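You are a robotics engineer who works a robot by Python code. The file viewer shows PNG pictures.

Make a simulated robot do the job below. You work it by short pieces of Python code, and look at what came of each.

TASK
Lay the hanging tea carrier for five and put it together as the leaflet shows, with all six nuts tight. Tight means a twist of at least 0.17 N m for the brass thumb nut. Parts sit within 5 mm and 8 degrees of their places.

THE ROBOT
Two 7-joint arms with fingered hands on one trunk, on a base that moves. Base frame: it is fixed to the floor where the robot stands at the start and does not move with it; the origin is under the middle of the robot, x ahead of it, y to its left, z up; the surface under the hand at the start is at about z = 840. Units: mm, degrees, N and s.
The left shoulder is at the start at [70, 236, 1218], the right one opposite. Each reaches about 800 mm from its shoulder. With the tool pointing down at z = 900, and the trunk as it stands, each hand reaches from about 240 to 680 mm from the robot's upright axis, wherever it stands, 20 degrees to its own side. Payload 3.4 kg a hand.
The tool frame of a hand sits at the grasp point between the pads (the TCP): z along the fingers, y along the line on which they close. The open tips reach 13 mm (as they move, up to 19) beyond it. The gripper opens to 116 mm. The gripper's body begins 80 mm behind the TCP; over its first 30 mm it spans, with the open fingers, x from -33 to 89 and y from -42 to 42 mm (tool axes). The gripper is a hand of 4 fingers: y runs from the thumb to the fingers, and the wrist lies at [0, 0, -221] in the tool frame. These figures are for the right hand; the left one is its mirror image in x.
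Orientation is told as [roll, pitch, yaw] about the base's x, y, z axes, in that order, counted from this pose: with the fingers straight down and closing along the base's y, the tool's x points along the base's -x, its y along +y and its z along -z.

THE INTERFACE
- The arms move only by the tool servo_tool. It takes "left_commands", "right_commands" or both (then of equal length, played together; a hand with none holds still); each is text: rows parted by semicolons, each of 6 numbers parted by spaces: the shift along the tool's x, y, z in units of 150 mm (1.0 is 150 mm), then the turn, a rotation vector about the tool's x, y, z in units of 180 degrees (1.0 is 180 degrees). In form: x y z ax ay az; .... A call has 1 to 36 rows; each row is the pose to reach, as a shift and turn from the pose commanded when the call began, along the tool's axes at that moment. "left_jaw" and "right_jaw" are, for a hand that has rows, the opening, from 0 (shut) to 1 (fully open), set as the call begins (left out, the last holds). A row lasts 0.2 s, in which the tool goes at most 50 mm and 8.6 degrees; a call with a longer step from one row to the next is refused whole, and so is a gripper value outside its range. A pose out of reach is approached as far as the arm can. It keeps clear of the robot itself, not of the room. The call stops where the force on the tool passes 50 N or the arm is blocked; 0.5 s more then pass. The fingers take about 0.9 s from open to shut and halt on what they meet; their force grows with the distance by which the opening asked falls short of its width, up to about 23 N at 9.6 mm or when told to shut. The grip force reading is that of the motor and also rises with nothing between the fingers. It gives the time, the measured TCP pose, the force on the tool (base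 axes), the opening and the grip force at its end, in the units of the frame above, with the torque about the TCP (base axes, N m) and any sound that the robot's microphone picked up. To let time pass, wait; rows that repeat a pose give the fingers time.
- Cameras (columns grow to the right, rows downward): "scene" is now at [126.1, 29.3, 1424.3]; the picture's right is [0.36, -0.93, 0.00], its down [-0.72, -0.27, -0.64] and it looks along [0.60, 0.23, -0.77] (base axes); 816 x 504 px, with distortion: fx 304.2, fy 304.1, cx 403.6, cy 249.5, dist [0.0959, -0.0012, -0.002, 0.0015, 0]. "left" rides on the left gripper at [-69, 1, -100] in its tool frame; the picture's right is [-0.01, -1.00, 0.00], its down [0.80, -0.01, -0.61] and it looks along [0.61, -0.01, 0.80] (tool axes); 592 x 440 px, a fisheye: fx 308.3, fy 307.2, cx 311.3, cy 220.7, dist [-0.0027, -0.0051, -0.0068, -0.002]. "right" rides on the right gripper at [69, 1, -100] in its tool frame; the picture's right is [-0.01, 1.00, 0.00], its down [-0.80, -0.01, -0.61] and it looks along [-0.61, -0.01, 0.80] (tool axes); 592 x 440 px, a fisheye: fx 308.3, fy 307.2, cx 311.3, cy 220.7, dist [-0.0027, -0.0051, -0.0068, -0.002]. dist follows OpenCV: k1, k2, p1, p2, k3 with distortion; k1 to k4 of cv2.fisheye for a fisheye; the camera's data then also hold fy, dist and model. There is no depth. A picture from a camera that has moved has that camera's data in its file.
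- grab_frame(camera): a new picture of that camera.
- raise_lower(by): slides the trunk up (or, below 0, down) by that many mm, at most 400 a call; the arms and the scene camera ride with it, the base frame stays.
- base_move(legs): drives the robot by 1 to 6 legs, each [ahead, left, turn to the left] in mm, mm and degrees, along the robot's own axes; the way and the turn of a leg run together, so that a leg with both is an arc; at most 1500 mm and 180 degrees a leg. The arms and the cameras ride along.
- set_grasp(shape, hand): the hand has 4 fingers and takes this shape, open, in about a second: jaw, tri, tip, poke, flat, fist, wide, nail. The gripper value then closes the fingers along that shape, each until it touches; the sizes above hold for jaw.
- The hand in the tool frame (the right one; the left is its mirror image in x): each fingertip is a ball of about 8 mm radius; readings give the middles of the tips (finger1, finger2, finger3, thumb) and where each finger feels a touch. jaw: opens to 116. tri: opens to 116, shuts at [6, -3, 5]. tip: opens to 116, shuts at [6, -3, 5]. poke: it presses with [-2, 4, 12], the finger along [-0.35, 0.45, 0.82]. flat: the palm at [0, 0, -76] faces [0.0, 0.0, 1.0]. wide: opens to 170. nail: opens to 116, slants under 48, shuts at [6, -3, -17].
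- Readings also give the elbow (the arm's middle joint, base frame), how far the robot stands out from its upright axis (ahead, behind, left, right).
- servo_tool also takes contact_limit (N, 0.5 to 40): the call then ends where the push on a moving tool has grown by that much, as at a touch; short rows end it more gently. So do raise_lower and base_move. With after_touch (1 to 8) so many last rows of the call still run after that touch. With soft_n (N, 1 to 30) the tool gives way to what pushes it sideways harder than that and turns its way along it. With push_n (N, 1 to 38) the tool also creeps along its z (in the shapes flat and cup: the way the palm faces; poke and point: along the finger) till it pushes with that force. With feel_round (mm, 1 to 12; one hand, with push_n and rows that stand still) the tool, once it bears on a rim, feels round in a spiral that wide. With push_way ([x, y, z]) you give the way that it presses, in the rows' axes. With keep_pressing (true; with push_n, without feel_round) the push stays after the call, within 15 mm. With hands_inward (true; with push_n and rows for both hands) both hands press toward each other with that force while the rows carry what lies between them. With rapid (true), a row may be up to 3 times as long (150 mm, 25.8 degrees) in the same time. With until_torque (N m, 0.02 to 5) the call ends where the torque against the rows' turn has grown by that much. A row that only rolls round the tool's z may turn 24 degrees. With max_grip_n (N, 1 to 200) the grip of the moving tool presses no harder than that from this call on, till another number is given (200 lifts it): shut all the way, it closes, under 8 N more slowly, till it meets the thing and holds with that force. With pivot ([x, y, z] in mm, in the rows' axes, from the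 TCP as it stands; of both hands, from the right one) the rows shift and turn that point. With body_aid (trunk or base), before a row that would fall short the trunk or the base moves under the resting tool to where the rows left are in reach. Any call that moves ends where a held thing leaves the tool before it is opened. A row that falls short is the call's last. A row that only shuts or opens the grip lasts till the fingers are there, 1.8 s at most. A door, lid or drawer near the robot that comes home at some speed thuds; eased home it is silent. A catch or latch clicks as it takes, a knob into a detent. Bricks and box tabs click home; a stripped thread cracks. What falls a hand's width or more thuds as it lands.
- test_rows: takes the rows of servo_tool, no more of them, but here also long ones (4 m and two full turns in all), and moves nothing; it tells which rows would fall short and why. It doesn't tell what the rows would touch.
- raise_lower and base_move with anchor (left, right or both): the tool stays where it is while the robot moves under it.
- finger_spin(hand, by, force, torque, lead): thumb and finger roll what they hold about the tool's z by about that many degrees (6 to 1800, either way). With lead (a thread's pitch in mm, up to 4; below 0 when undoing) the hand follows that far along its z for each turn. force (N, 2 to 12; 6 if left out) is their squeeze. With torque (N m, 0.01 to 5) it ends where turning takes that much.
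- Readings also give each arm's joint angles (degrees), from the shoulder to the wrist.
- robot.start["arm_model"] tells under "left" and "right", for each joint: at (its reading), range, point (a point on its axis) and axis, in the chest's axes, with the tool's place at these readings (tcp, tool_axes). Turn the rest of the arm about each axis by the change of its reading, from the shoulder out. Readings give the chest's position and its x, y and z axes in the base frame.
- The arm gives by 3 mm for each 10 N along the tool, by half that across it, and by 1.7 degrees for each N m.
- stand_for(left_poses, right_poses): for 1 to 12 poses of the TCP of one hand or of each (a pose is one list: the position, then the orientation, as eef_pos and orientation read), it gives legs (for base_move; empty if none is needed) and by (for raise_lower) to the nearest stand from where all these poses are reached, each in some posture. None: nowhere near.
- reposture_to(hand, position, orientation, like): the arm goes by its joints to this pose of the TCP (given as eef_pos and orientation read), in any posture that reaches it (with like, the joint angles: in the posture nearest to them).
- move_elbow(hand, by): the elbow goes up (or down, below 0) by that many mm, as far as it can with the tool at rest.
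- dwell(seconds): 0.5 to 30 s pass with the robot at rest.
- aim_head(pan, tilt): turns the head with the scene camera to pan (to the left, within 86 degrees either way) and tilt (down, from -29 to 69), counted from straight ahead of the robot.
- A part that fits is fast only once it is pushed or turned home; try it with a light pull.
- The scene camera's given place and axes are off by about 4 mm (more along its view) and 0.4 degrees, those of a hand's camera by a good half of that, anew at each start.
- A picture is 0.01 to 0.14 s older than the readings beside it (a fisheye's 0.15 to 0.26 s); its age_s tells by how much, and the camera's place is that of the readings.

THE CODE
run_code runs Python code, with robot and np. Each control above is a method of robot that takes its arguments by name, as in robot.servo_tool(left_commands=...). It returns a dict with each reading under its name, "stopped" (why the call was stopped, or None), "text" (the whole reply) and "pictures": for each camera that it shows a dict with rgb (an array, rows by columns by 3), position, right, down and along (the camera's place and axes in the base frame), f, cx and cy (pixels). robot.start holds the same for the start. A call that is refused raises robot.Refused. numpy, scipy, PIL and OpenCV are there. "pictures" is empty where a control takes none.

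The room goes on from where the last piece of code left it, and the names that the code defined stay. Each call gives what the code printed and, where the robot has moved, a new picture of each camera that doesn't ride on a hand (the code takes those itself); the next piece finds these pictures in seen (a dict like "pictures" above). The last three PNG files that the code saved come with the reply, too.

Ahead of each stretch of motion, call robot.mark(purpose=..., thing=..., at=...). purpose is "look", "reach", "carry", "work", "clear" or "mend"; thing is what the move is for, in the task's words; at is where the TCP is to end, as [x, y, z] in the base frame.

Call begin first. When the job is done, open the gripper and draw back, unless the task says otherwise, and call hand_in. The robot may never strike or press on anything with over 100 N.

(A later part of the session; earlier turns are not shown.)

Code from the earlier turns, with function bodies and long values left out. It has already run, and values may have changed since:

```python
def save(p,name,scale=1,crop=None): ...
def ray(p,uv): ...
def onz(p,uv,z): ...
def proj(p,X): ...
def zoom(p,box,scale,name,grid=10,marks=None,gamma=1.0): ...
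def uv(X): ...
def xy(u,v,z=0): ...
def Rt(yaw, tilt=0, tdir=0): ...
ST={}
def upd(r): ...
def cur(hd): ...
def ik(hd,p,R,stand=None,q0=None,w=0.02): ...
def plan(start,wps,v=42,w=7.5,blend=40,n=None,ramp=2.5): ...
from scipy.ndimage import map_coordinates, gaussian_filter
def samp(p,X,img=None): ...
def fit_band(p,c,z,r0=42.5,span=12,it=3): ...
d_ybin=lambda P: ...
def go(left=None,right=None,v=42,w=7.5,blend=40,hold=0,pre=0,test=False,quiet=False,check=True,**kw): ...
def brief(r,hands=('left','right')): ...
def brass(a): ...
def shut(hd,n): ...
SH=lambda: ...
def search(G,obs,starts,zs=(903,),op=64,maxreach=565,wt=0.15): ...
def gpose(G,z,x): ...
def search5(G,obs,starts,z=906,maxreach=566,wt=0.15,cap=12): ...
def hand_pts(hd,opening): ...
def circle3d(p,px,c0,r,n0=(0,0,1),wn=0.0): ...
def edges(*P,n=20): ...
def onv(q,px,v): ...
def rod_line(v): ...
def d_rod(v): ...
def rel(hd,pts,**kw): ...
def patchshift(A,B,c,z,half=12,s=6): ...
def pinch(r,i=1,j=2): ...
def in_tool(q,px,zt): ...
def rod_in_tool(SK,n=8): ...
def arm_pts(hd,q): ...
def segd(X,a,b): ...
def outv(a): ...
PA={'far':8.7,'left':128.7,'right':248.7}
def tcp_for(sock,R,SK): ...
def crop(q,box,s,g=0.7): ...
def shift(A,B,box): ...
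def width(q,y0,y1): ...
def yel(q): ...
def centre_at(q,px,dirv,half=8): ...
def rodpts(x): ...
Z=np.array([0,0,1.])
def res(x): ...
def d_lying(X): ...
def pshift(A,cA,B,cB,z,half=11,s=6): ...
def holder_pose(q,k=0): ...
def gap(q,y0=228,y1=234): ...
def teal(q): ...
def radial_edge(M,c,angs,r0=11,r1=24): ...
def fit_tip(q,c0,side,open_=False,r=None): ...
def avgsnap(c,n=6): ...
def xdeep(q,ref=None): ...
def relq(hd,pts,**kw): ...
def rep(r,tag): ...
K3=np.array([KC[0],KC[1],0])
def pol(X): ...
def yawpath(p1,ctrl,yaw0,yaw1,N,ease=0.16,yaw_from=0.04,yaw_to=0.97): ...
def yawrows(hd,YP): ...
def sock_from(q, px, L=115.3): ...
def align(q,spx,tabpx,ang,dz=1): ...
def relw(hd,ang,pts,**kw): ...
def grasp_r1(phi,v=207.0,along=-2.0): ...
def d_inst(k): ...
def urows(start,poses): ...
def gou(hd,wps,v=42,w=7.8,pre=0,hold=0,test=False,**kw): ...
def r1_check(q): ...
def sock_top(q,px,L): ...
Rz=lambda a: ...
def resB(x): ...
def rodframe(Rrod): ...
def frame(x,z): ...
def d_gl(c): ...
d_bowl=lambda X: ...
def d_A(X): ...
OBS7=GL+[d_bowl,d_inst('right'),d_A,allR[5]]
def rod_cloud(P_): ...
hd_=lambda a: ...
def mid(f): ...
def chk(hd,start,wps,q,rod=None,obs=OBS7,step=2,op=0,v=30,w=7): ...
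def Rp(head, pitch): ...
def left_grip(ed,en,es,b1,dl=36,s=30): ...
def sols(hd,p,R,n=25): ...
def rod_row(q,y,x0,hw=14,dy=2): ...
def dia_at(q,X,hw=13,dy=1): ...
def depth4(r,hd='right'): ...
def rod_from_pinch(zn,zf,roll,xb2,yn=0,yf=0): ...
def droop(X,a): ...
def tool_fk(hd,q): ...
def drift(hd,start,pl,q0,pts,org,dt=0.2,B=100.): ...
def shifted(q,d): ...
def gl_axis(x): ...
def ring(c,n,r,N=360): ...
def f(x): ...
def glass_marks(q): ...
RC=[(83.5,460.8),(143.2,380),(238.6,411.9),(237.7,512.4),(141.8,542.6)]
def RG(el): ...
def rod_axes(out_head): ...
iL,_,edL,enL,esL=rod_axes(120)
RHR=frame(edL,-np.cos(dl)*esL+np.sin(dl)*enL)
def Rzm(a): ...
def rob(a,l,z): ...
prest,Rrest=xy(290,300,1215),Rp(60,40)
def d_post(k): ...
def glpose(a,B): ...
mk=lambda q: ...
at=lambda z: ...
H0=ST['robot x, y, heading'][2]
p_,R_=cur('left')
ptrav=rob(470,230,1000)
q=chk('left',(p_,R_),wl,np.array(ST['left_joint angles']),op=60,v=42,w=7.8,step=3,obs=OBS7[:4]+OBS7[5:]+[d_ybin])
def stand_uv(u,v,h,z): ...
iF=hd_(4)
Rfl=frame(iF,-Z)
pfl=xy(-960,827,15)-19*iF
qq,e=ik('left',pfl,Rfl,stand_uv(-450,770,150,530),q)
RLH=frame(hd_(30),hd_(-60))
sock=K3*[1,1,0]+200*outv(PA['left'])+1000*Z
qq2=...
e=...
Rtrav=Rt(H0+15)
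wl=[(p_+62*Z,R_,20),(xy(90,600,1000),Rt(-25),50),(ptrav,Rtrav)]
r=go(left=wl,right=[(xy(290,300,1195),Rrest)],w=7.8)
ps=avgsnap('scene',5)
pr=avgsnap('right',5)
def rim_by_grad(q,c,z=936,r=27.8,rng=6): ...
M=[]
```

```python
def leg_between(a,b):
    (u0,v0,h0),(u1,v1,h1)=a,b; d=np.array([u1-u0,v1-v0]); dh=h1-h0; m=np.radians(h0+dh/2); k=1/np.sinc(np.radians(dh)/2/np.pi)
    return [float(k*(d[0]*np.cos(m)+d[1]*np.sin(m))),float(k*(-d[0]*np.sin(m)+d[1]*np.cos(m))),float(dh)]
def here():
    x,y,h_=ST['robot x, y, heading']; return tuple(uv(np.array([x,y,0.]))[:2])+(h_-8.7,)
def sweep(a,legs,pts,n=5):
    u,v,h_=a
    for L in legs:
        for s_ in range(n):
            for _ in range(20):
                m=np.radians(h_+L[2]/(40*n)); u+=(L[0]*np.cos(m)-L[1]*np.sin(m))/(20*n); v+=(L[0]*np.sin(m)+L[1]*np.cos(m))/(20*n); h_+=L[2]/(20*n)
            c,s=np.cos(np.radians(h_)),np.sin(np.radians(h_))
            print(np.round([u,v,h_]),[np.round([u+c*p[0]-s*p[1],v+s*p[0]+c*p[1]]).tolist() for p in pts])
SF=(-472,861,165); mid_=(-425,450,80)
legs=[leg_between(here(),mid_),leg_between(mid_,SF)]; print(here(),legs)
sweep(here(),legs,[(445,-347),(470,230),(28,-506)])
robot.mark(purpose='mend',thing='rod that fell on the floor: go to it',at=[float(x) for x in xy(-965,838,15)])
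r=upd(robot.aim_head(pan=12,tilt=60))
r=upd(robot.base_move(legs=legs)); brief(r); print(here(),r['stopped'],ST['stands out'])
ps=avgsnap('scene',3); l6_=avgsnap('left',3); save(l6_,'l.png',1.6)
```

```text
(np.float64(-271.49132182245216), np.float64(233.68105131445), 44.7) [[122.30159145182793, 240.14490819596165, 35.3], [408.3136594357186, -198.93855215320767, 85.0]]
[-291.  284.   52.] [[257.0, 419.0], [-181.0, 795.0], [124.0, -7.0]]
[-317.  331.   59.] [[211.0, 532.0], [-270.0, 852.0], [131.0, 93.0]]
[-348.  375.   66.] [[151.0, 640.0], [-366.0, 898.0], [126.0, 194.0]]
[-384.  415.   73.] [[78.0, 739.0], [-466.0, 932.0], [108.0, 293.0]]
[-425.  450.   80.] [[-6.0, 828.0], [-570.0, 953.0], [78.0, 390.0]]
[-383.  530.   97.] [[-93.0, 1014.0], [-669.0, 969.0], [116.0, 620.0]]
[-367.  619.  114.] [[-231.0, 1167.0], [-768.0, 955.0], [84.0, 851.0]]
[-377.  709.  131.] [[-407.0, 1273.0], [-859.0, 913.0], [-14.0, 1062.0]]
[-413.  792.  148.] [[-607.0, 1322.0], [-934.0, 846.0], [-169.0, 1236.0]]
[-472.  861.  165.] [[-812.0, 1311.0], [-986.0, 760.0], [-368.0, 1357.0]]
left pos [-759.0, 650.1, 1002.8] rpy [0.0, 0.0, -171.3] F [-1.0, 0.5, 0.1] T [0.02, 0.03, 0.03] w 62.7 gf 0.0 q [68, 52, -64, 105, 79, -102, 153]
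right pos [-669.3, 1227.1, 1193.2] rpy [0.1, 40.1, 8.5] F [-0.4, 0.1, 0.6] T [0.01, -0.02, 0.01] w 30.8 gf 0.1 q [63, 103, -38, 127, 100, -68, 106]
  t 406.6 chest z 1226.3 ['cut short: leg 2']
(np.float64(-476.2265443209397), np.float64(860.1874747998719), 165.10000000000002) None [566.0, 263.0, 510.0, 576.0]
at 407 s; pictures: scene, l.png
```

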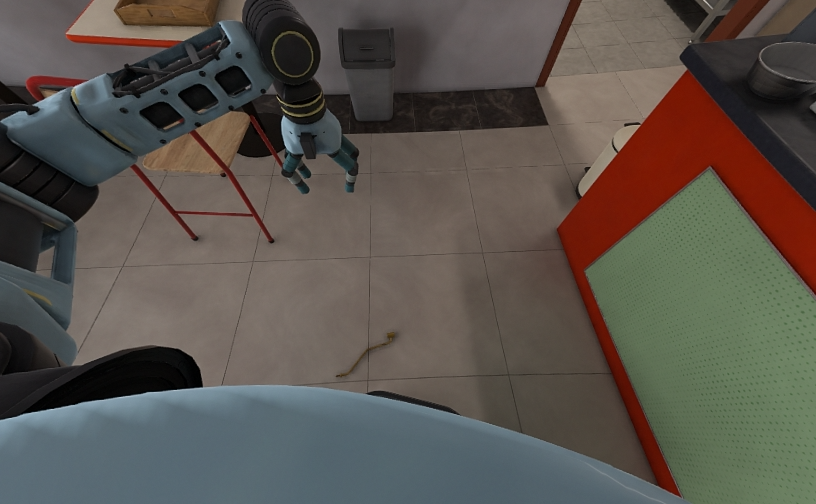

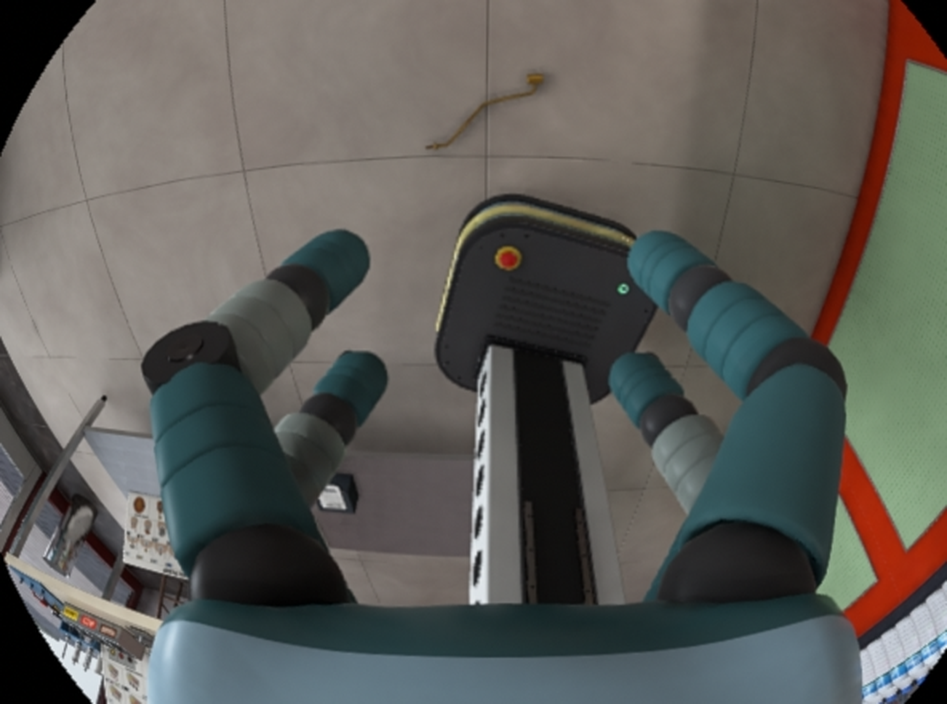

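```python
print('counter',[np.round(uv(onz(ps,p_,0))) for p_ in ((559,232),(620,390),(660,490))],'right elbow',np.round(uv(ST['right_elbow'])),'left elbow',np.round(uv(ST['left_elbow'])))
zoom(l6_,(255,30,355,110),11,'a.png',grid=10); zoom(ps,(325,320,410,390),12,'b.png',grid=10)
print(np.round(uv(onz(l6_,(334.5,49.5),10))),np.round(uv(onz(l6_,(266.5,92),8))),np.round(uv(onz(ps,(392,336),10))),np.round(uv(onz(ps,(336,376.5),8))))
```

```text
counter [array([-1490.,  1756.,     0.]), array([-720., 1756.,    0.]), array([-418., 1749.,    0.])] right elbow [-391. 1359. 1270.] left elbow [-828.  497. 1170.]
[-959.  830.   10.] [-801.  594.    8.] [-957.  835.   10.] [-801.  593.    8.]
at 407 s; pictures: a.png, b.png
```

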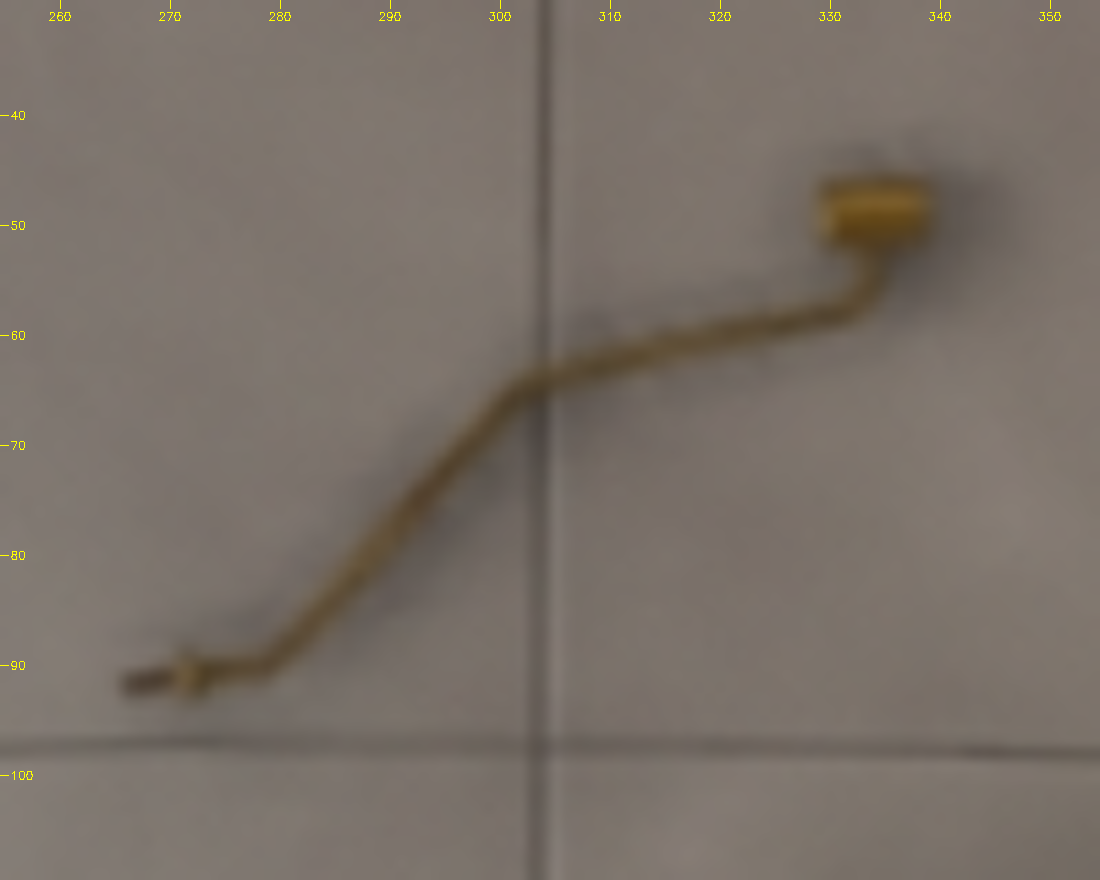

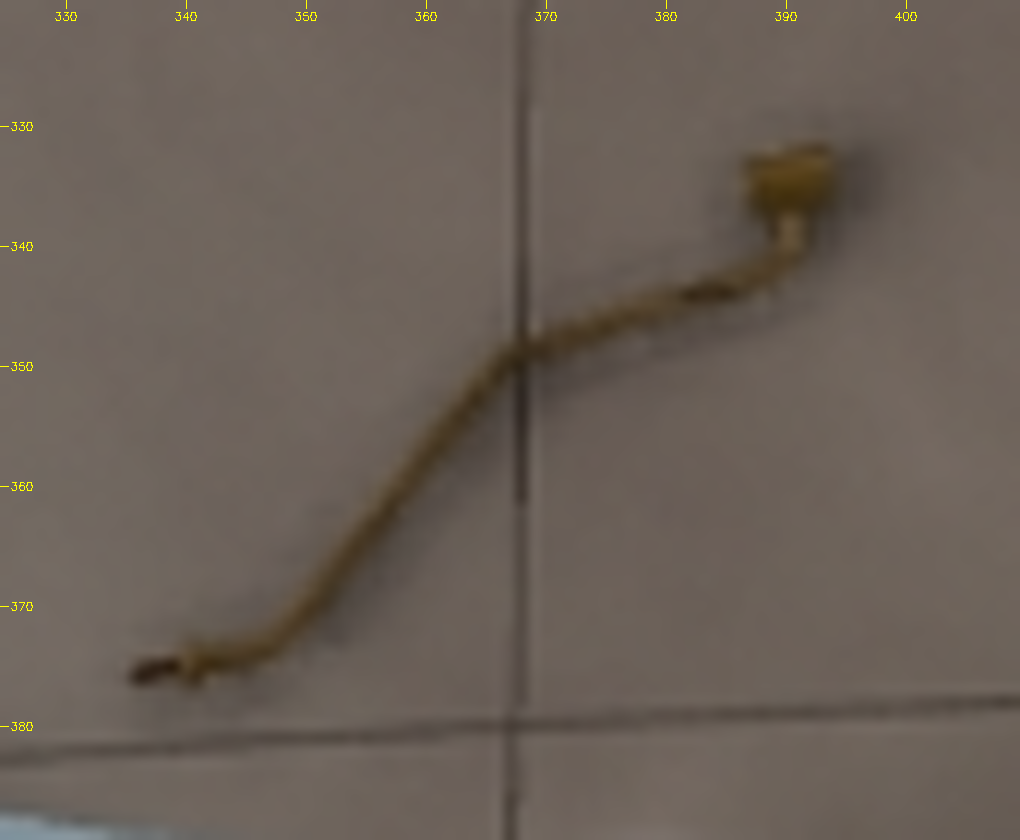

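```python
sF=xy(-960,830,10.5); iF=hd_(7.5); Rfl=frame(iF,-Z); pfl=sF-19*iF+4.6*Z
robot.mark(purpose='mend',thing='rod that fell on the floor: reach for its socket',at=[float(x) for x in pfl])
r=upd(robot.raise_lower(by=-400)); r=upd(robot.raise_lower(by=-290)); brief(r)
q=np.array(ST['left_joint angles']); print(ik('left',pfl,Rfl,None,q))
r=go(left=[(pfl+60*Z,Rfl)],left_jaw=48/116)
l7=avgsnap('left',5); ps=avgsnap('scene',3); save(l7,'l.png',2)
zoom(l7,(260,110,360,210),10,'a.png',grid=10,marks=proj(l7,np.array([sF,sF+15*hd_(-82.5),sF-15*hd_(-82.5)])))
```

```text
left pos [-757.7, 649.5, 311.4] rpy [0.0, -0.1, -171.3] F [0.5, -0.5, 0.5] T [-0.01, 0.02, -0.01] w 62.7 gf 0.0 q [68, 52, -64, 105, 79, -102, 153]
right pos [-668.2, 1227.8, 504.6] rpy [0.2, 40.1, 8.5] F [0.7, 0.7, -0.2] T [-0.02, 0.02, -0.04] w 30.8 gf 0.1 q [62, 103, -37, 127, 100, -68, 106]
  t 416.4 chest z 536.6 []
(array([ 47.2,  25.9, -78.9,  66.8,  57.2, -67.7, 155.6]), 0.010031161488192776)
left pos [-758.9, 728.3, 74.6] rpy [0.1, 0.1, -164.4] F [-0.1, -0.3, -0.6] T [-0.04, -0.02, -0.01] w 48.3 gf 0.0 q [50, 31, -76, 79, 58, -76, 159]
  t 419.4 chest z 536.7 []
at 419 s; pictures: scene, l.png, a.png
```

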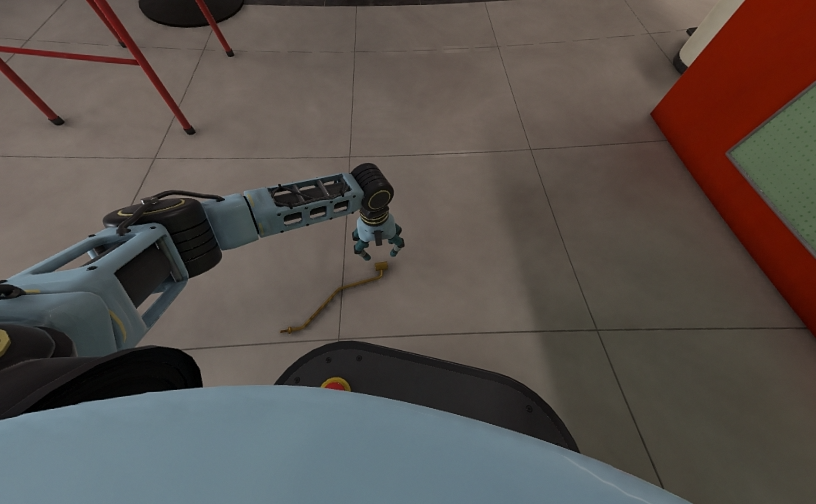

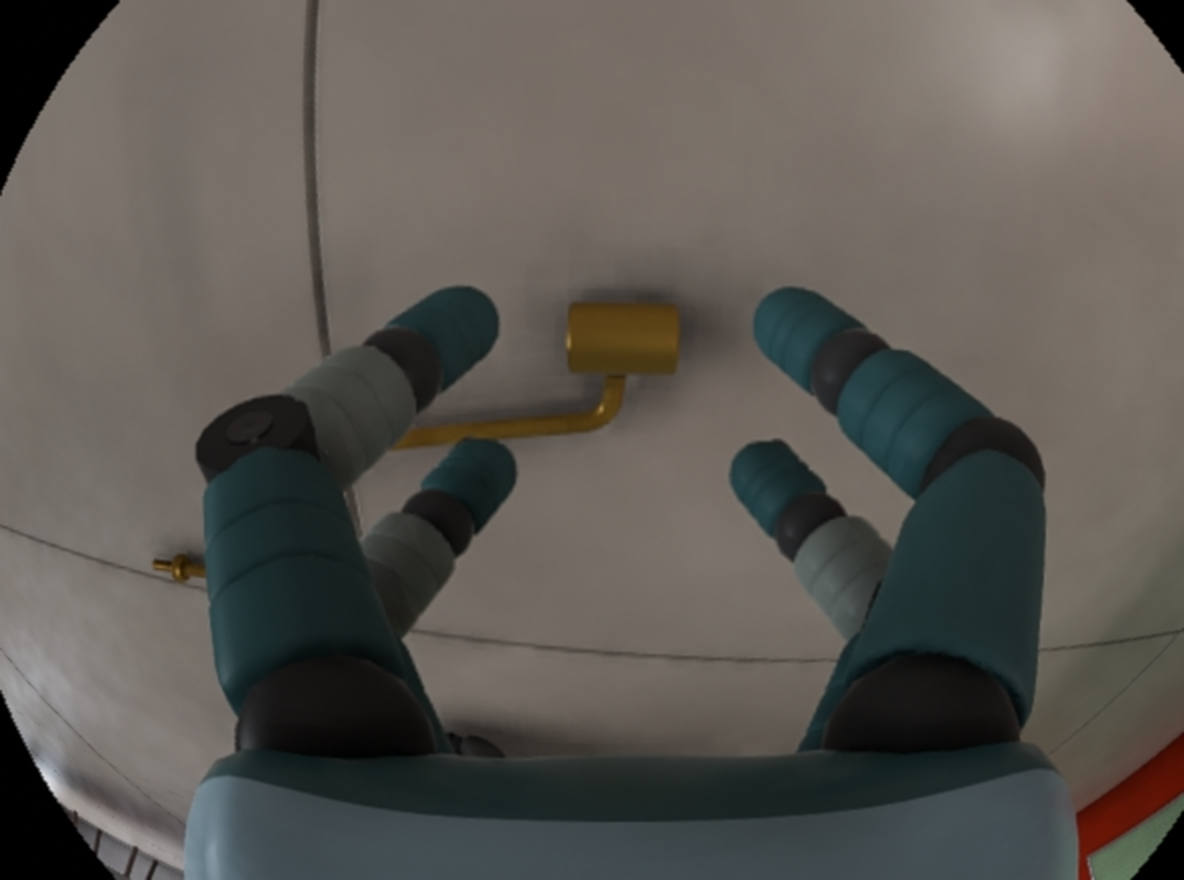

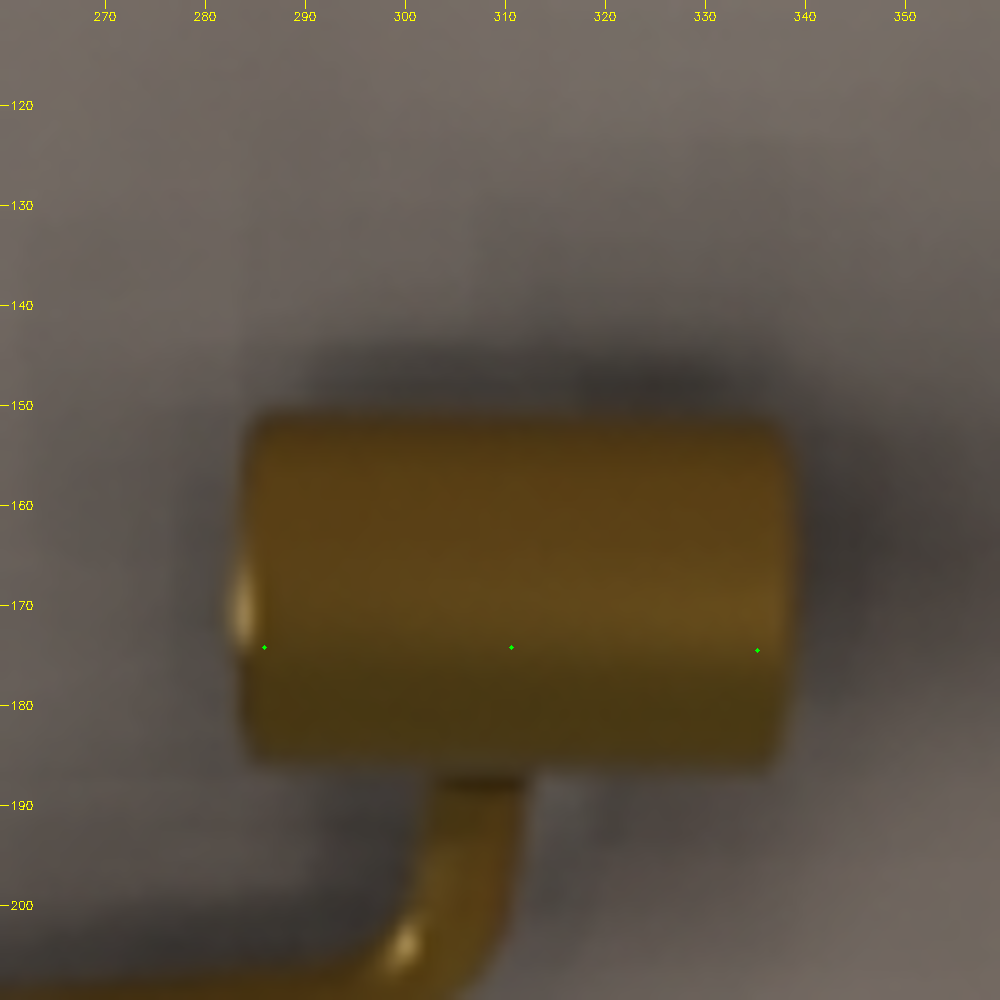

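```python
p_,R_=cur('left')
zoom(l7,(60,140,360,300),4,'a.png',grid=20)
obs=[(l7,'low',(280,212.5)),(l7,'low',(250,215)),(l7,'low',(220,217.5))]
def ray1(q,c): return np.asarray(ray(q,c)).reshape(3)
d1,d2=ray1(l7,(311.1,151.2)),ray1(l7,(311.1,186.25)); half=np.arccos(d1@d2)/2; dm=(d1+d2)/np.linalg.norm(d1+d2)
for D_ in (20.5,21,21.5):
    C=l7['position']+dm*D_/2/np.sin(half); print(D_,np.round(C,1),np.round((C-p_)@R_,1))
C=onz(l7,(311.1,168.75),10.5); print(np.round(C,1),np.round((C-p_)@R_,1))
print(np.round((onz(l7,(284.5,168.6),10.5)-p_)@R_,1),np.round((onz(l7,(337.7,169),10.5)-p_)@R_,1))
print('tip',np.round((onz(l7,(77,282.3),8)-p_)@R_,1),'col',np.round((onz(l7,(90.5,284),8)-p_)@R_,1))
a=np.asarray(l7['rgb']).astype(float); s=(a[...,0]-a[...,2])/(a.sum(2)+20)
for x in (290,300,320,332):
    col=s[140:198,x-2:x+3].mean(1); th=(col[:5].mean()+col[25:35].mean())/2; i=np.argmax(col>th); j=len(col)-1-np.argmax(col[::-1]>th)
    print(x,140+i-(col[i]-th)/(col[i]-col[i-1]),140+j+(col[j]-th)/(col[j]-col[min(j+1,len(col)-1)]+1e-9))
```

```text
20.5 [-746.1  730.4   16.2] [12.8  1.3 58.4]
21 [-744.1  731.    12.3] [14.8  1.3 62.3]
21.5 [-742.2  731.5    8.4] [16.9  1.3 66.2]
[-743.2  731.2   10.5] [15.8  1.3 64.1]
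[15.7 17.3 64.2] [ 15.8 -14.7  64.1]
tip [144.8 257.4  67.3] col [144.3 235.1  67.3]
290 151.14375803398065 185.47239215333119
300 151.07919944432317 185.70621761060733
320 151.31343838748927 185.79639594032508
332 151.60847254728998 186.030011622756
at 419 s; pictures: a.png
```

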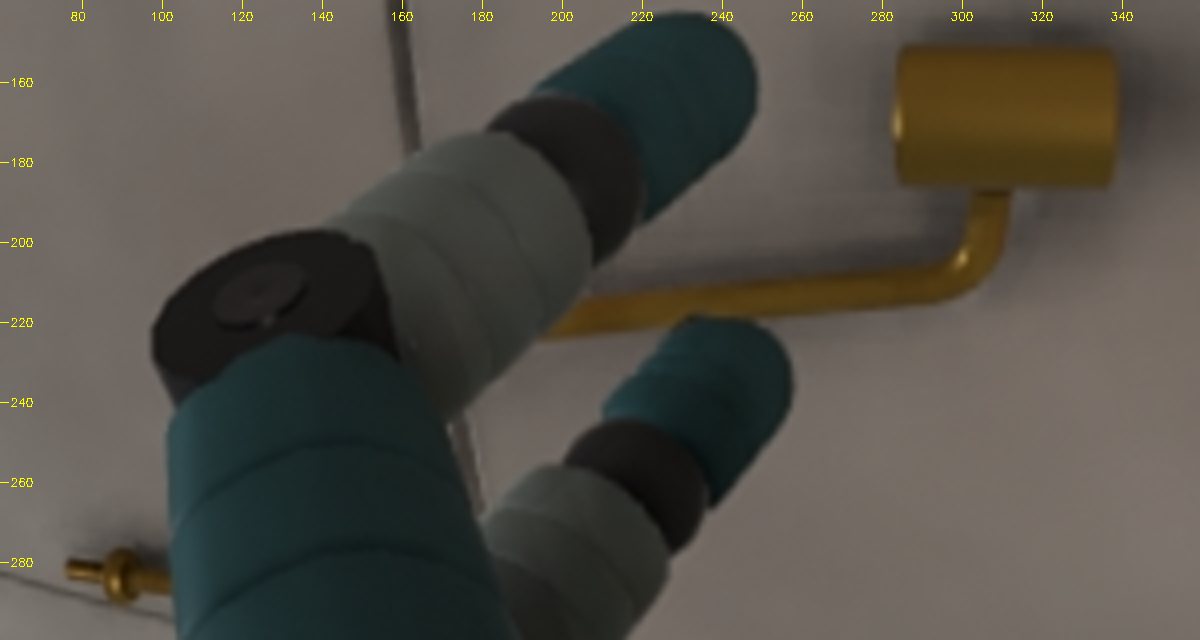

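```python
pS=p_+R_@np.array([-2.8,0,59.2])
r=go(left=[(pS+10*Z,R_)],v=20)
r=go(left=[(pS,R_)],v=4,contact_limit=3); print(r['stopped'])
l8=avgsnap('left',3)
r=shut('left',6)
l9=avgsnap('left',3)
zoom(l8,(230,170,400,320),6,'a.png',grid=20); zoom(l9,(230,170,400,320),6,'b.png',grid=20)
```

```text
left pos [-760.7, 727.1, 25.9] rpy [0.1, 0.1, -164.4] F [-0.3, -0.5, 0.3] T [0.02, 0.0, 0.01] w 48.3 gf 0.0 q [48, 27, -78, 69, 58, -70, 156]
  t 420.9 chest z 536.4 []
left pos [-762.5, 726.9, 18.1] rpy [0.1, 0.1, -164.4] F [0.8, 0.4, 0.0] T [0.03, -0.01, 0.03] w 48.3 gf 0.1 q [48, 25, -78, 66, 57, -68, 155]
  t 422.5 chest z 536.4 []
None
left pos [-762.4, 726.9, 17.7] rpy [0.1, 0.1, -164.4] F [0.3, -0.3, -0.6] T [-0.04, 0.02, -0.02] w 5.2 gf 5.9 q [48, 25, -78, 66, 57, -68, 155]
  t 427.6 chest z 536.4 ['left_touch: [-, [17.8, 15.8, 0.7], [17.9, -15.2, 0.5], -]']
  tips [[-19.1, 5.8, 5.2], [18.9, 19.9, 3.7], [18.7, -19.6, 4.2], [-19.1, -4.5, 4.2]]
at 428 s; pictures: scene, a.png, b.png
```

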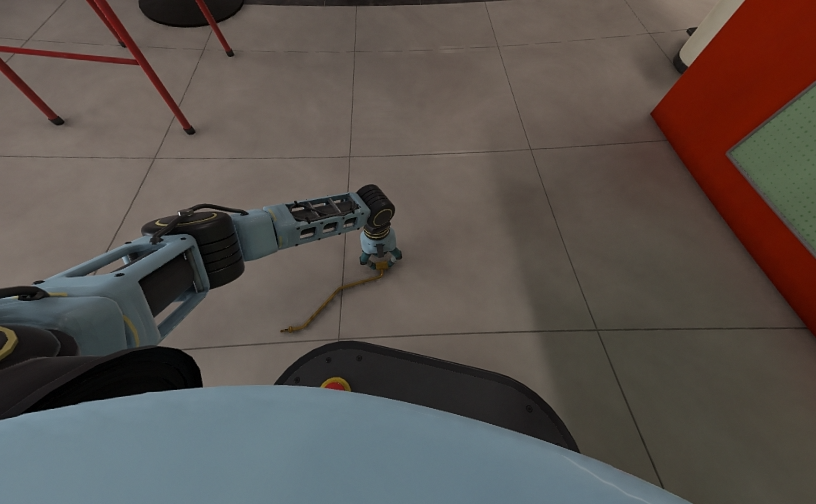

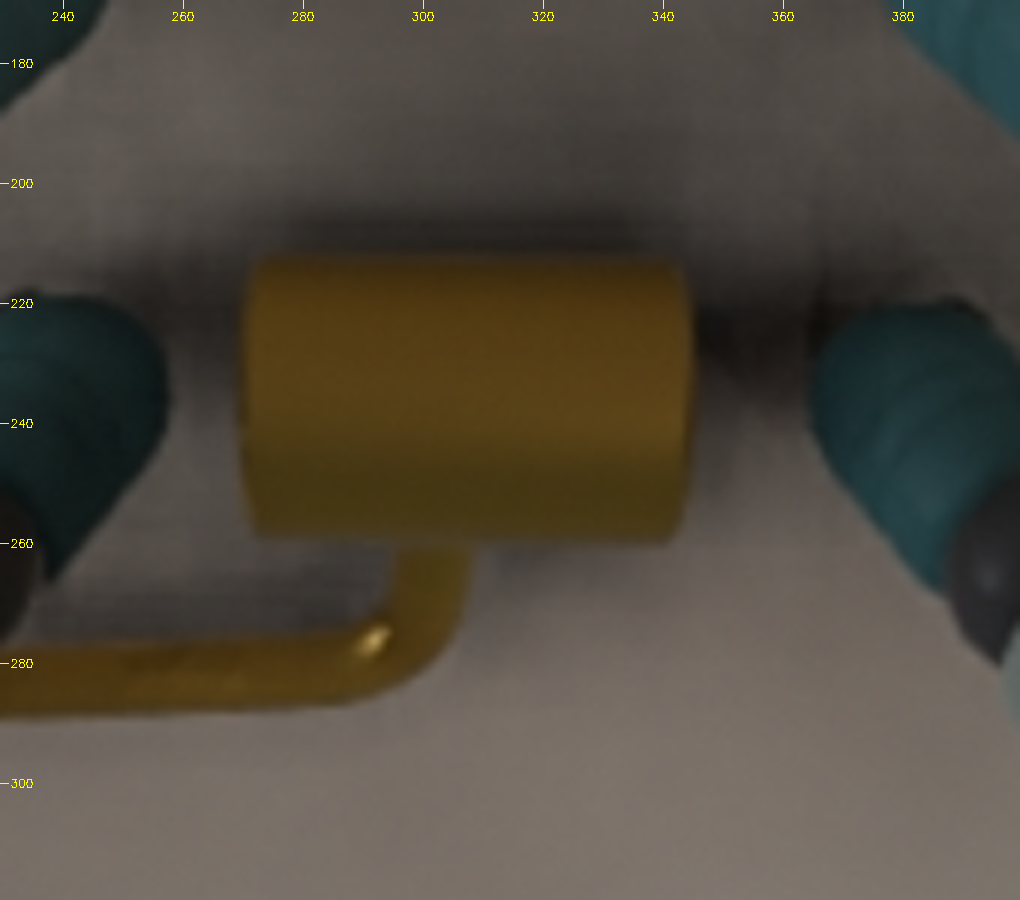

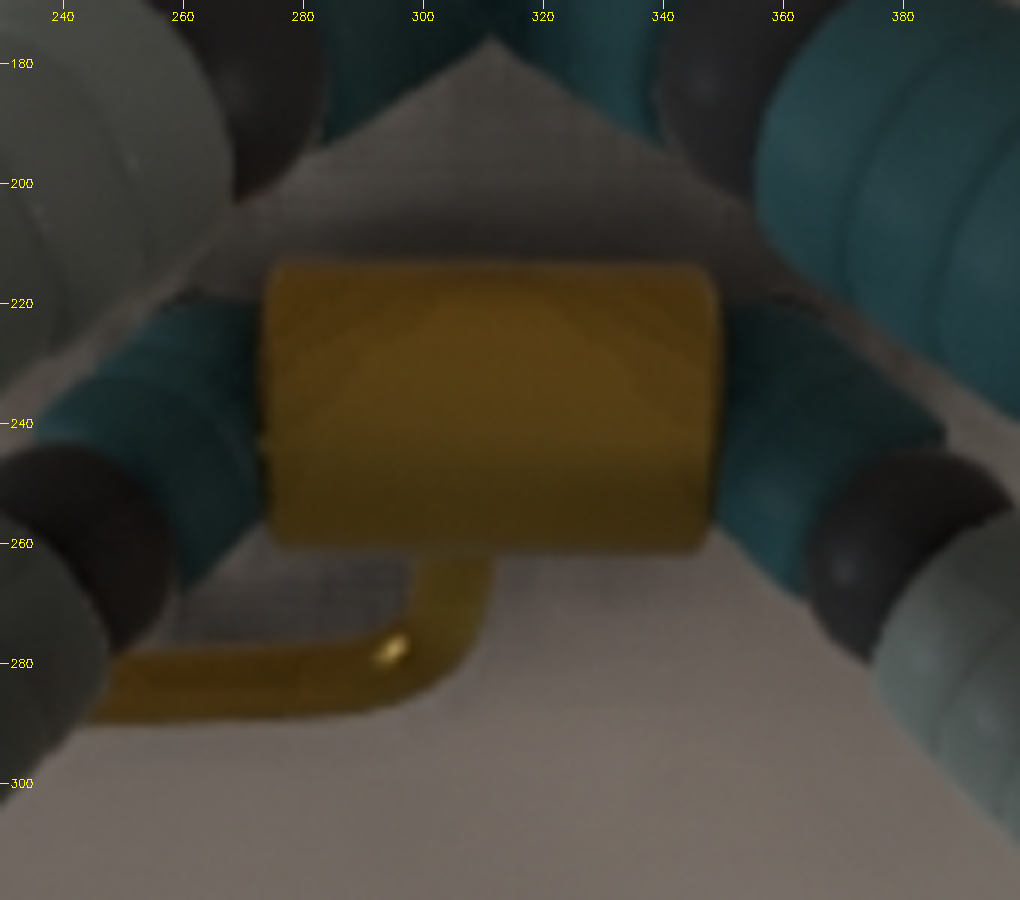

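```python
p_,R_=cur('left')
robot.mark(purpose='mend',thing='rod that fell on the floor: lift it',at=[float(x) for x in p_+170*Z])
r=shut('left',12)
r=go(left=[(p_+45*Z,R_)],v=8); print(r['stopped'],r['left_fingertips'])
l10=avgsnap('left',3); ps=avgsnap('scene',3)
save(l10,'l.png',2); zoom(ps,(260,190,440,350),6,'s.png',grid=20)
```

```text
left pos [-762.4, 726.9, 17.7] rpy [0.1, 0.1, -164.5] F [0.4, -0.5, -1.2] T [-0.03, -0.01, -0.01] w 4.8 gf 12.0 q [48, 25, -78, 66, 57, -68, 155]
  t 428.3 chest z 536.4 ['left_touch: [-, [17.8, 15.0, 1.0], [18.4, -16.3, 0.2], -]']
  tips [[-19.1, 5.8, 5.2], [19.5, 19.2, 3.4], [18.7, -19.6, 4.2], [-18.6, -3.4, 3.0]]
left pos [-761.7, 727.5, 60.8] rpy [-0.1, 0.1, -164.3] F [-0.4, -0.6, -1.2] T [0.08, 0.07, 0.0] w 4.8 gf 12.1 q [50, 30, -76, 76, 58, -74, 158]
  t 430.6 chest z 536.4 ['left_touch: [-, [19.9, 16.1, -0.1], [18.3, -14.9, 1.9], -]']
None [[-19.1, 5.8, 5.2], [19.5, 19.2, 3.4], [19.0, -17.9, 4.0], [-18.6, -3.4, 3.0]]
at 431 s; pictures: scene, l.png, s.png
```

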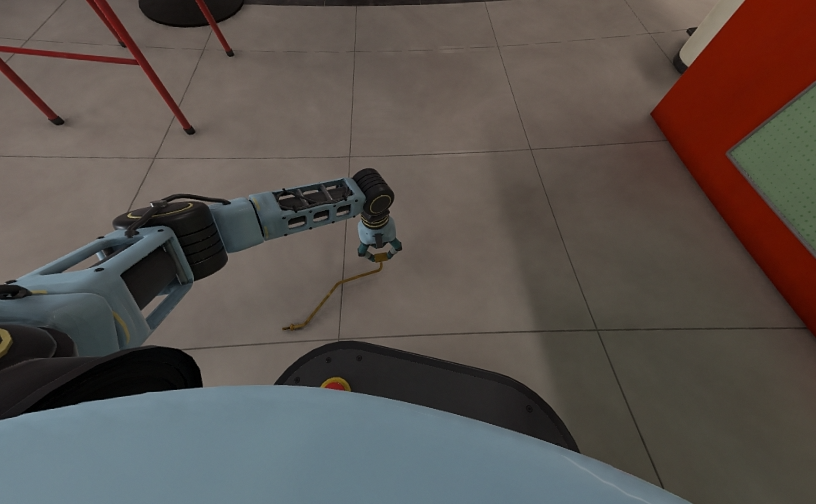

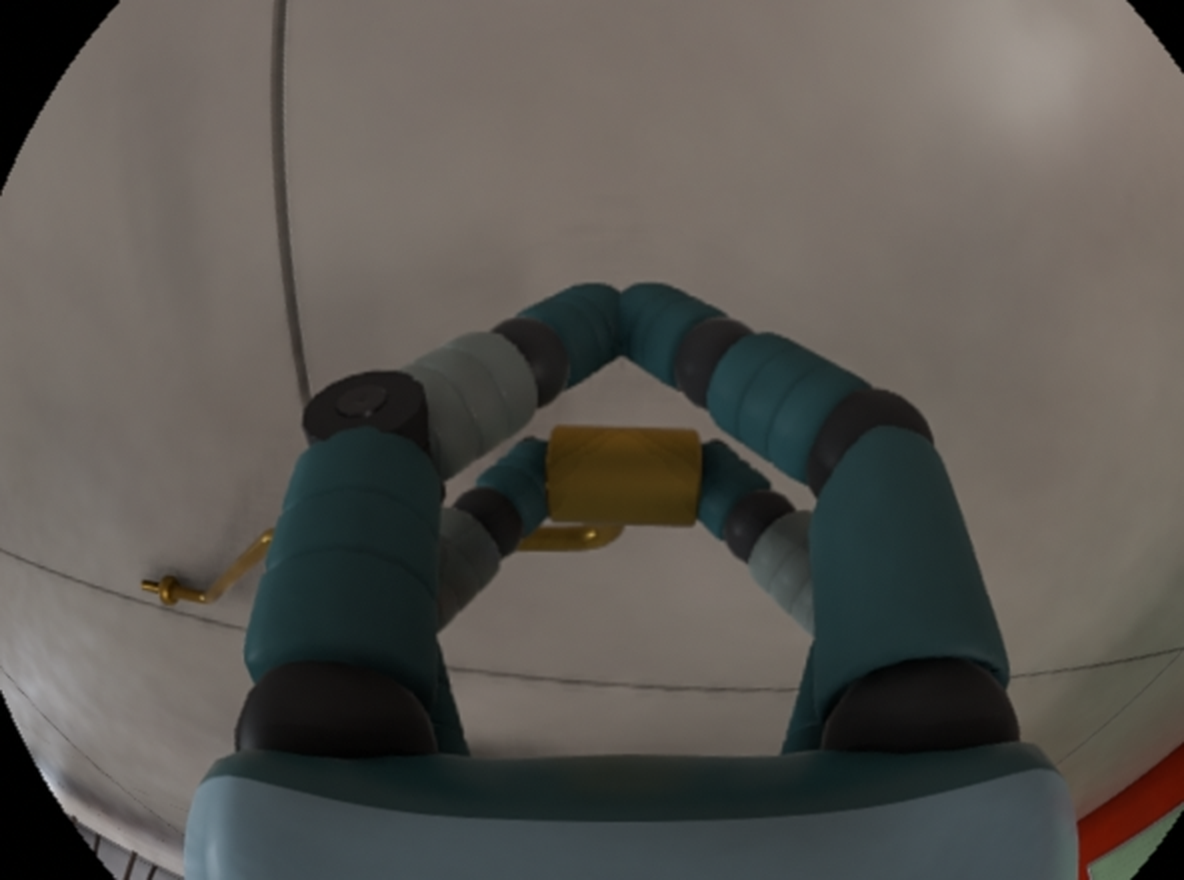

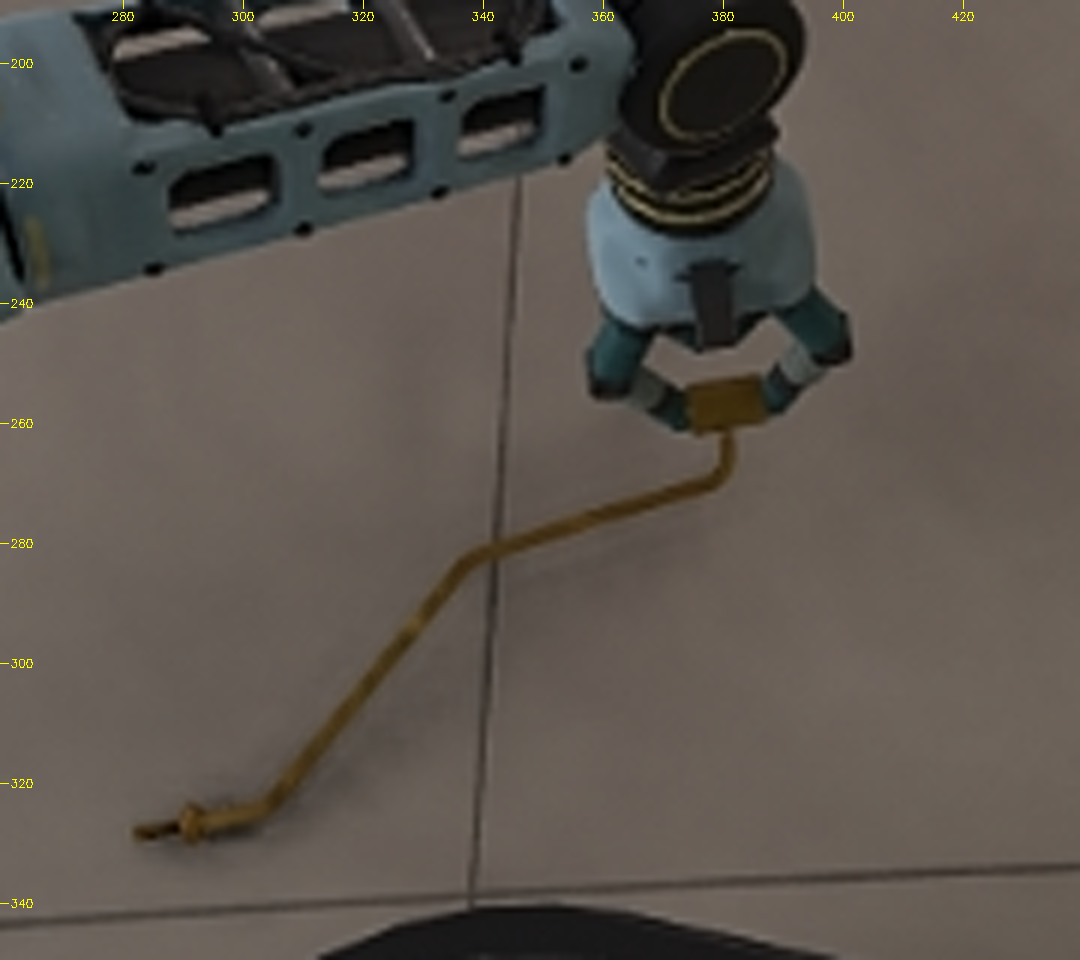

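```python
p_,R_=cur('left')
r=go(left=[(p_+25*Z+11*iF,R_,10),(p_+52*Z+32*iF,R_,12),(p_+80*Z+55*iF,R_,15),(p_+140*Z+60*iF,R_)],v=11); print(r['stopped'],r['left_fingertips'])
l11=avgsnap('left',3); ps=avgsnap('scene',3)
save(l11,'l.png',2); zoom(ps,(240,170,440,370),5,'s.png',grid=20)
```

```text
left pos [-705.0, 744.0, 199.1] rpy [-0.2, 0.1, -164.3] F [0.8, -0.9, -1.4] T [0.1, 0.08, 0.01] w 3.9 gf 12.3 q [51, 38, -65, 108, 61, -97, 172]
  t 434.3 chest z 535.0 ['left_touch: [-, [19.1, 16.4, 2.9], [17.8, -14.9, 8.2], -]']
None [[-19.1, 5.8, 5.2], [19.0, 15.7, 3.6], [18.8, -15.2, 3.2], [-18.6, -3.4, 3.0]]
at 434 s; pictures: scene, l.png, s.png
```

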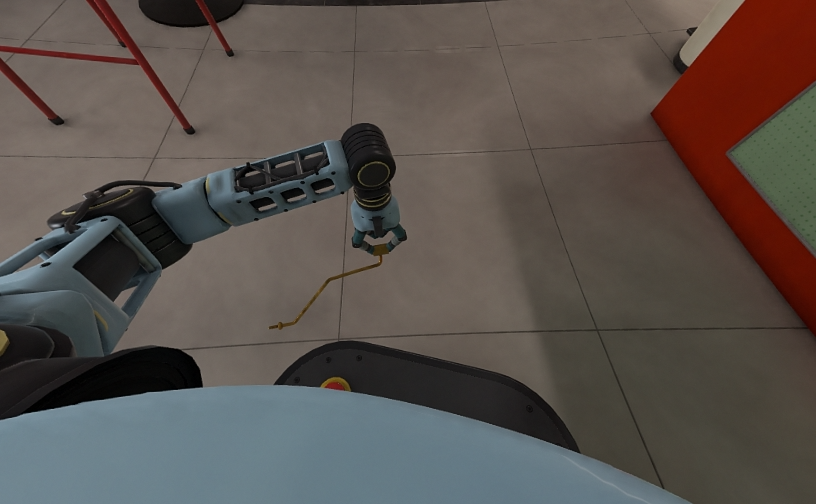

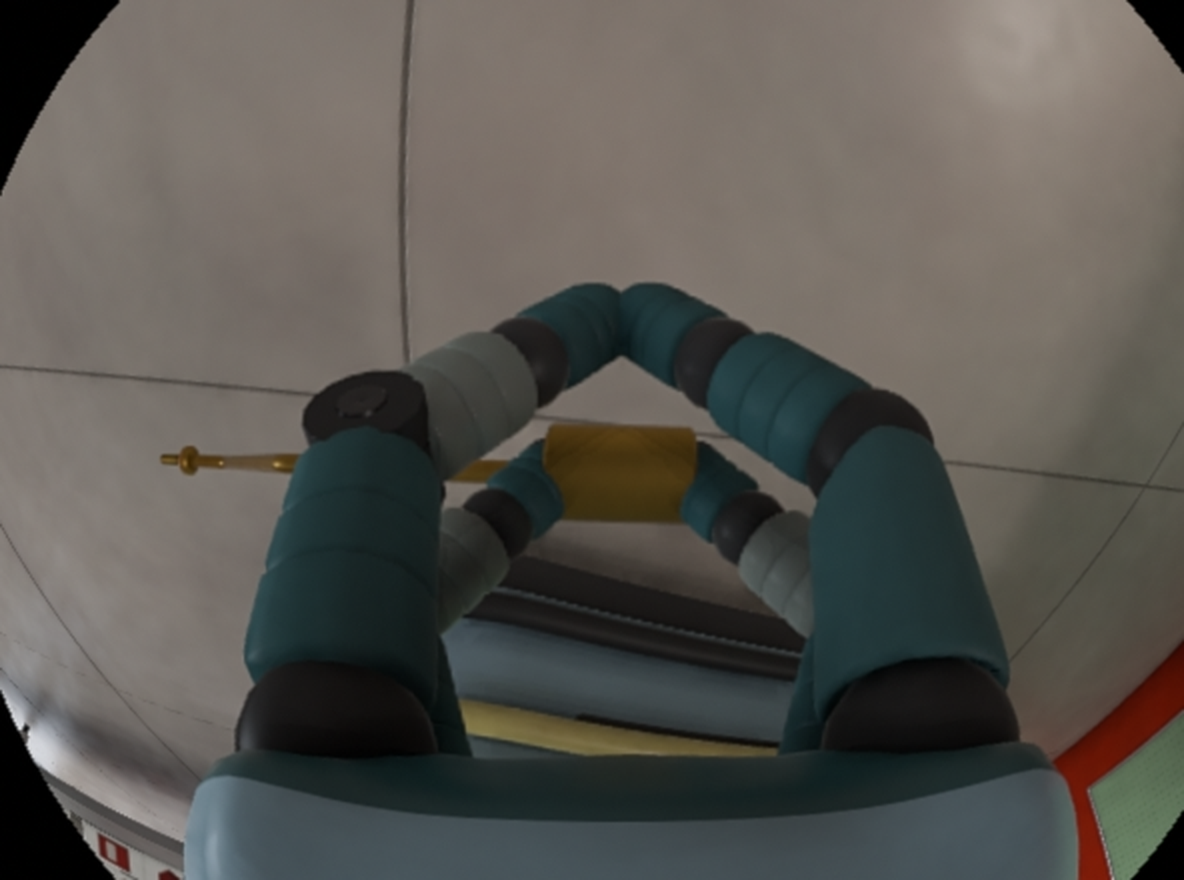

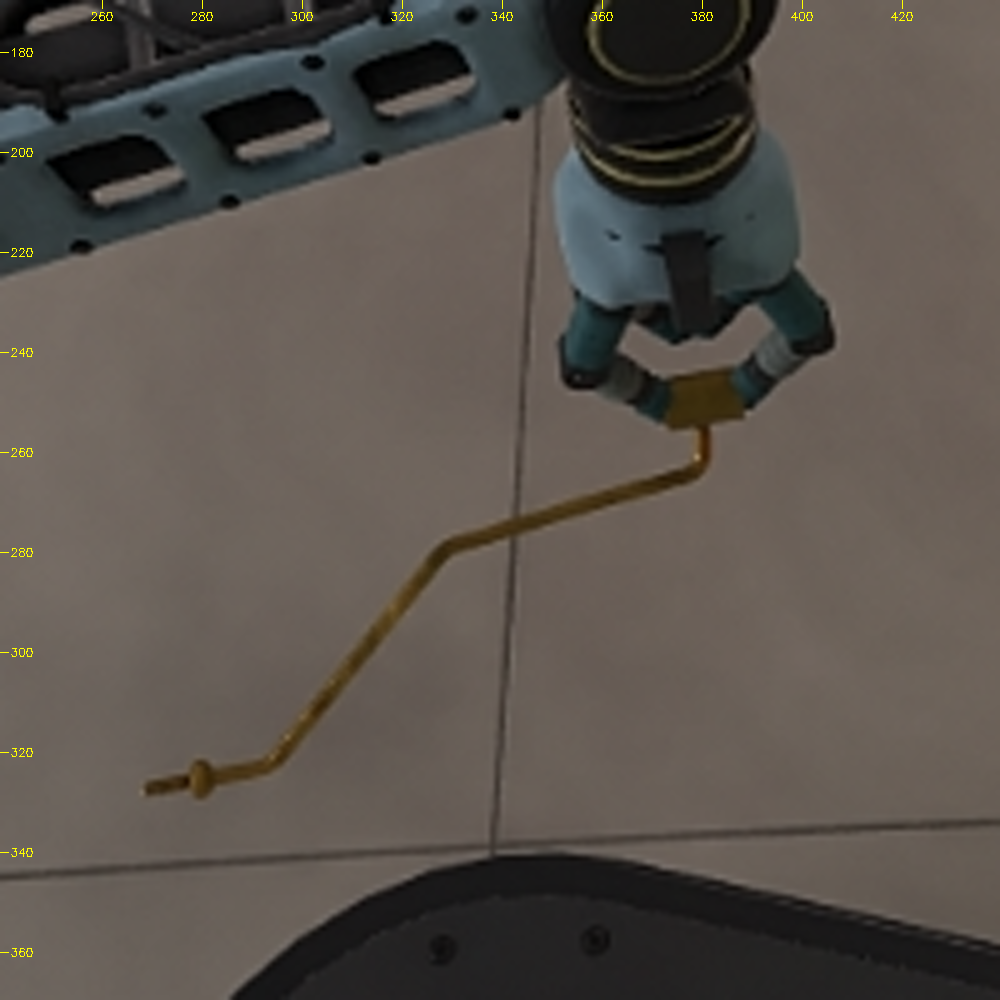

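```python
robot.mark(purpose='mend',thing='rod: ease the grip on its socket',at=[float(x) for x in cur('left')[0]])
r=rel('left',[(0,0,0)]*4,left_jaw=20/116,max_grip_n=12); print(r['stopped'],r['left_fingertips'])
l12=avgsnap('left',3); ps=avgsnap('scene',3)
save(l12,'l.png',2); zoom(ps,(240,170,440,370),5,'s.png',grid=20)
```

```text
left pos [-705.0, 743.9, 199.2] rpy [0.1, 0.0, -164.4] F [1.0, -0.3, -1.2] T [-0.01, -0.05, 0.05] w 19.6 gf 0.0 q [51, 38, -65, 107, 61, -97, 172]
  t 436.3 chest z 535.0 ['left_touch: [-, [19.1, 14.4, 5.4], [19.1, -16.6, 4.2], -]']
None [[-19.0, 17.7, 5.3], [18.9, 19.4, 4.7], [18.9, -20.5, 5.7], [-19.1, -18.4, 5.1]]
at 436 s; pictures: scene, l.png, s.png
```

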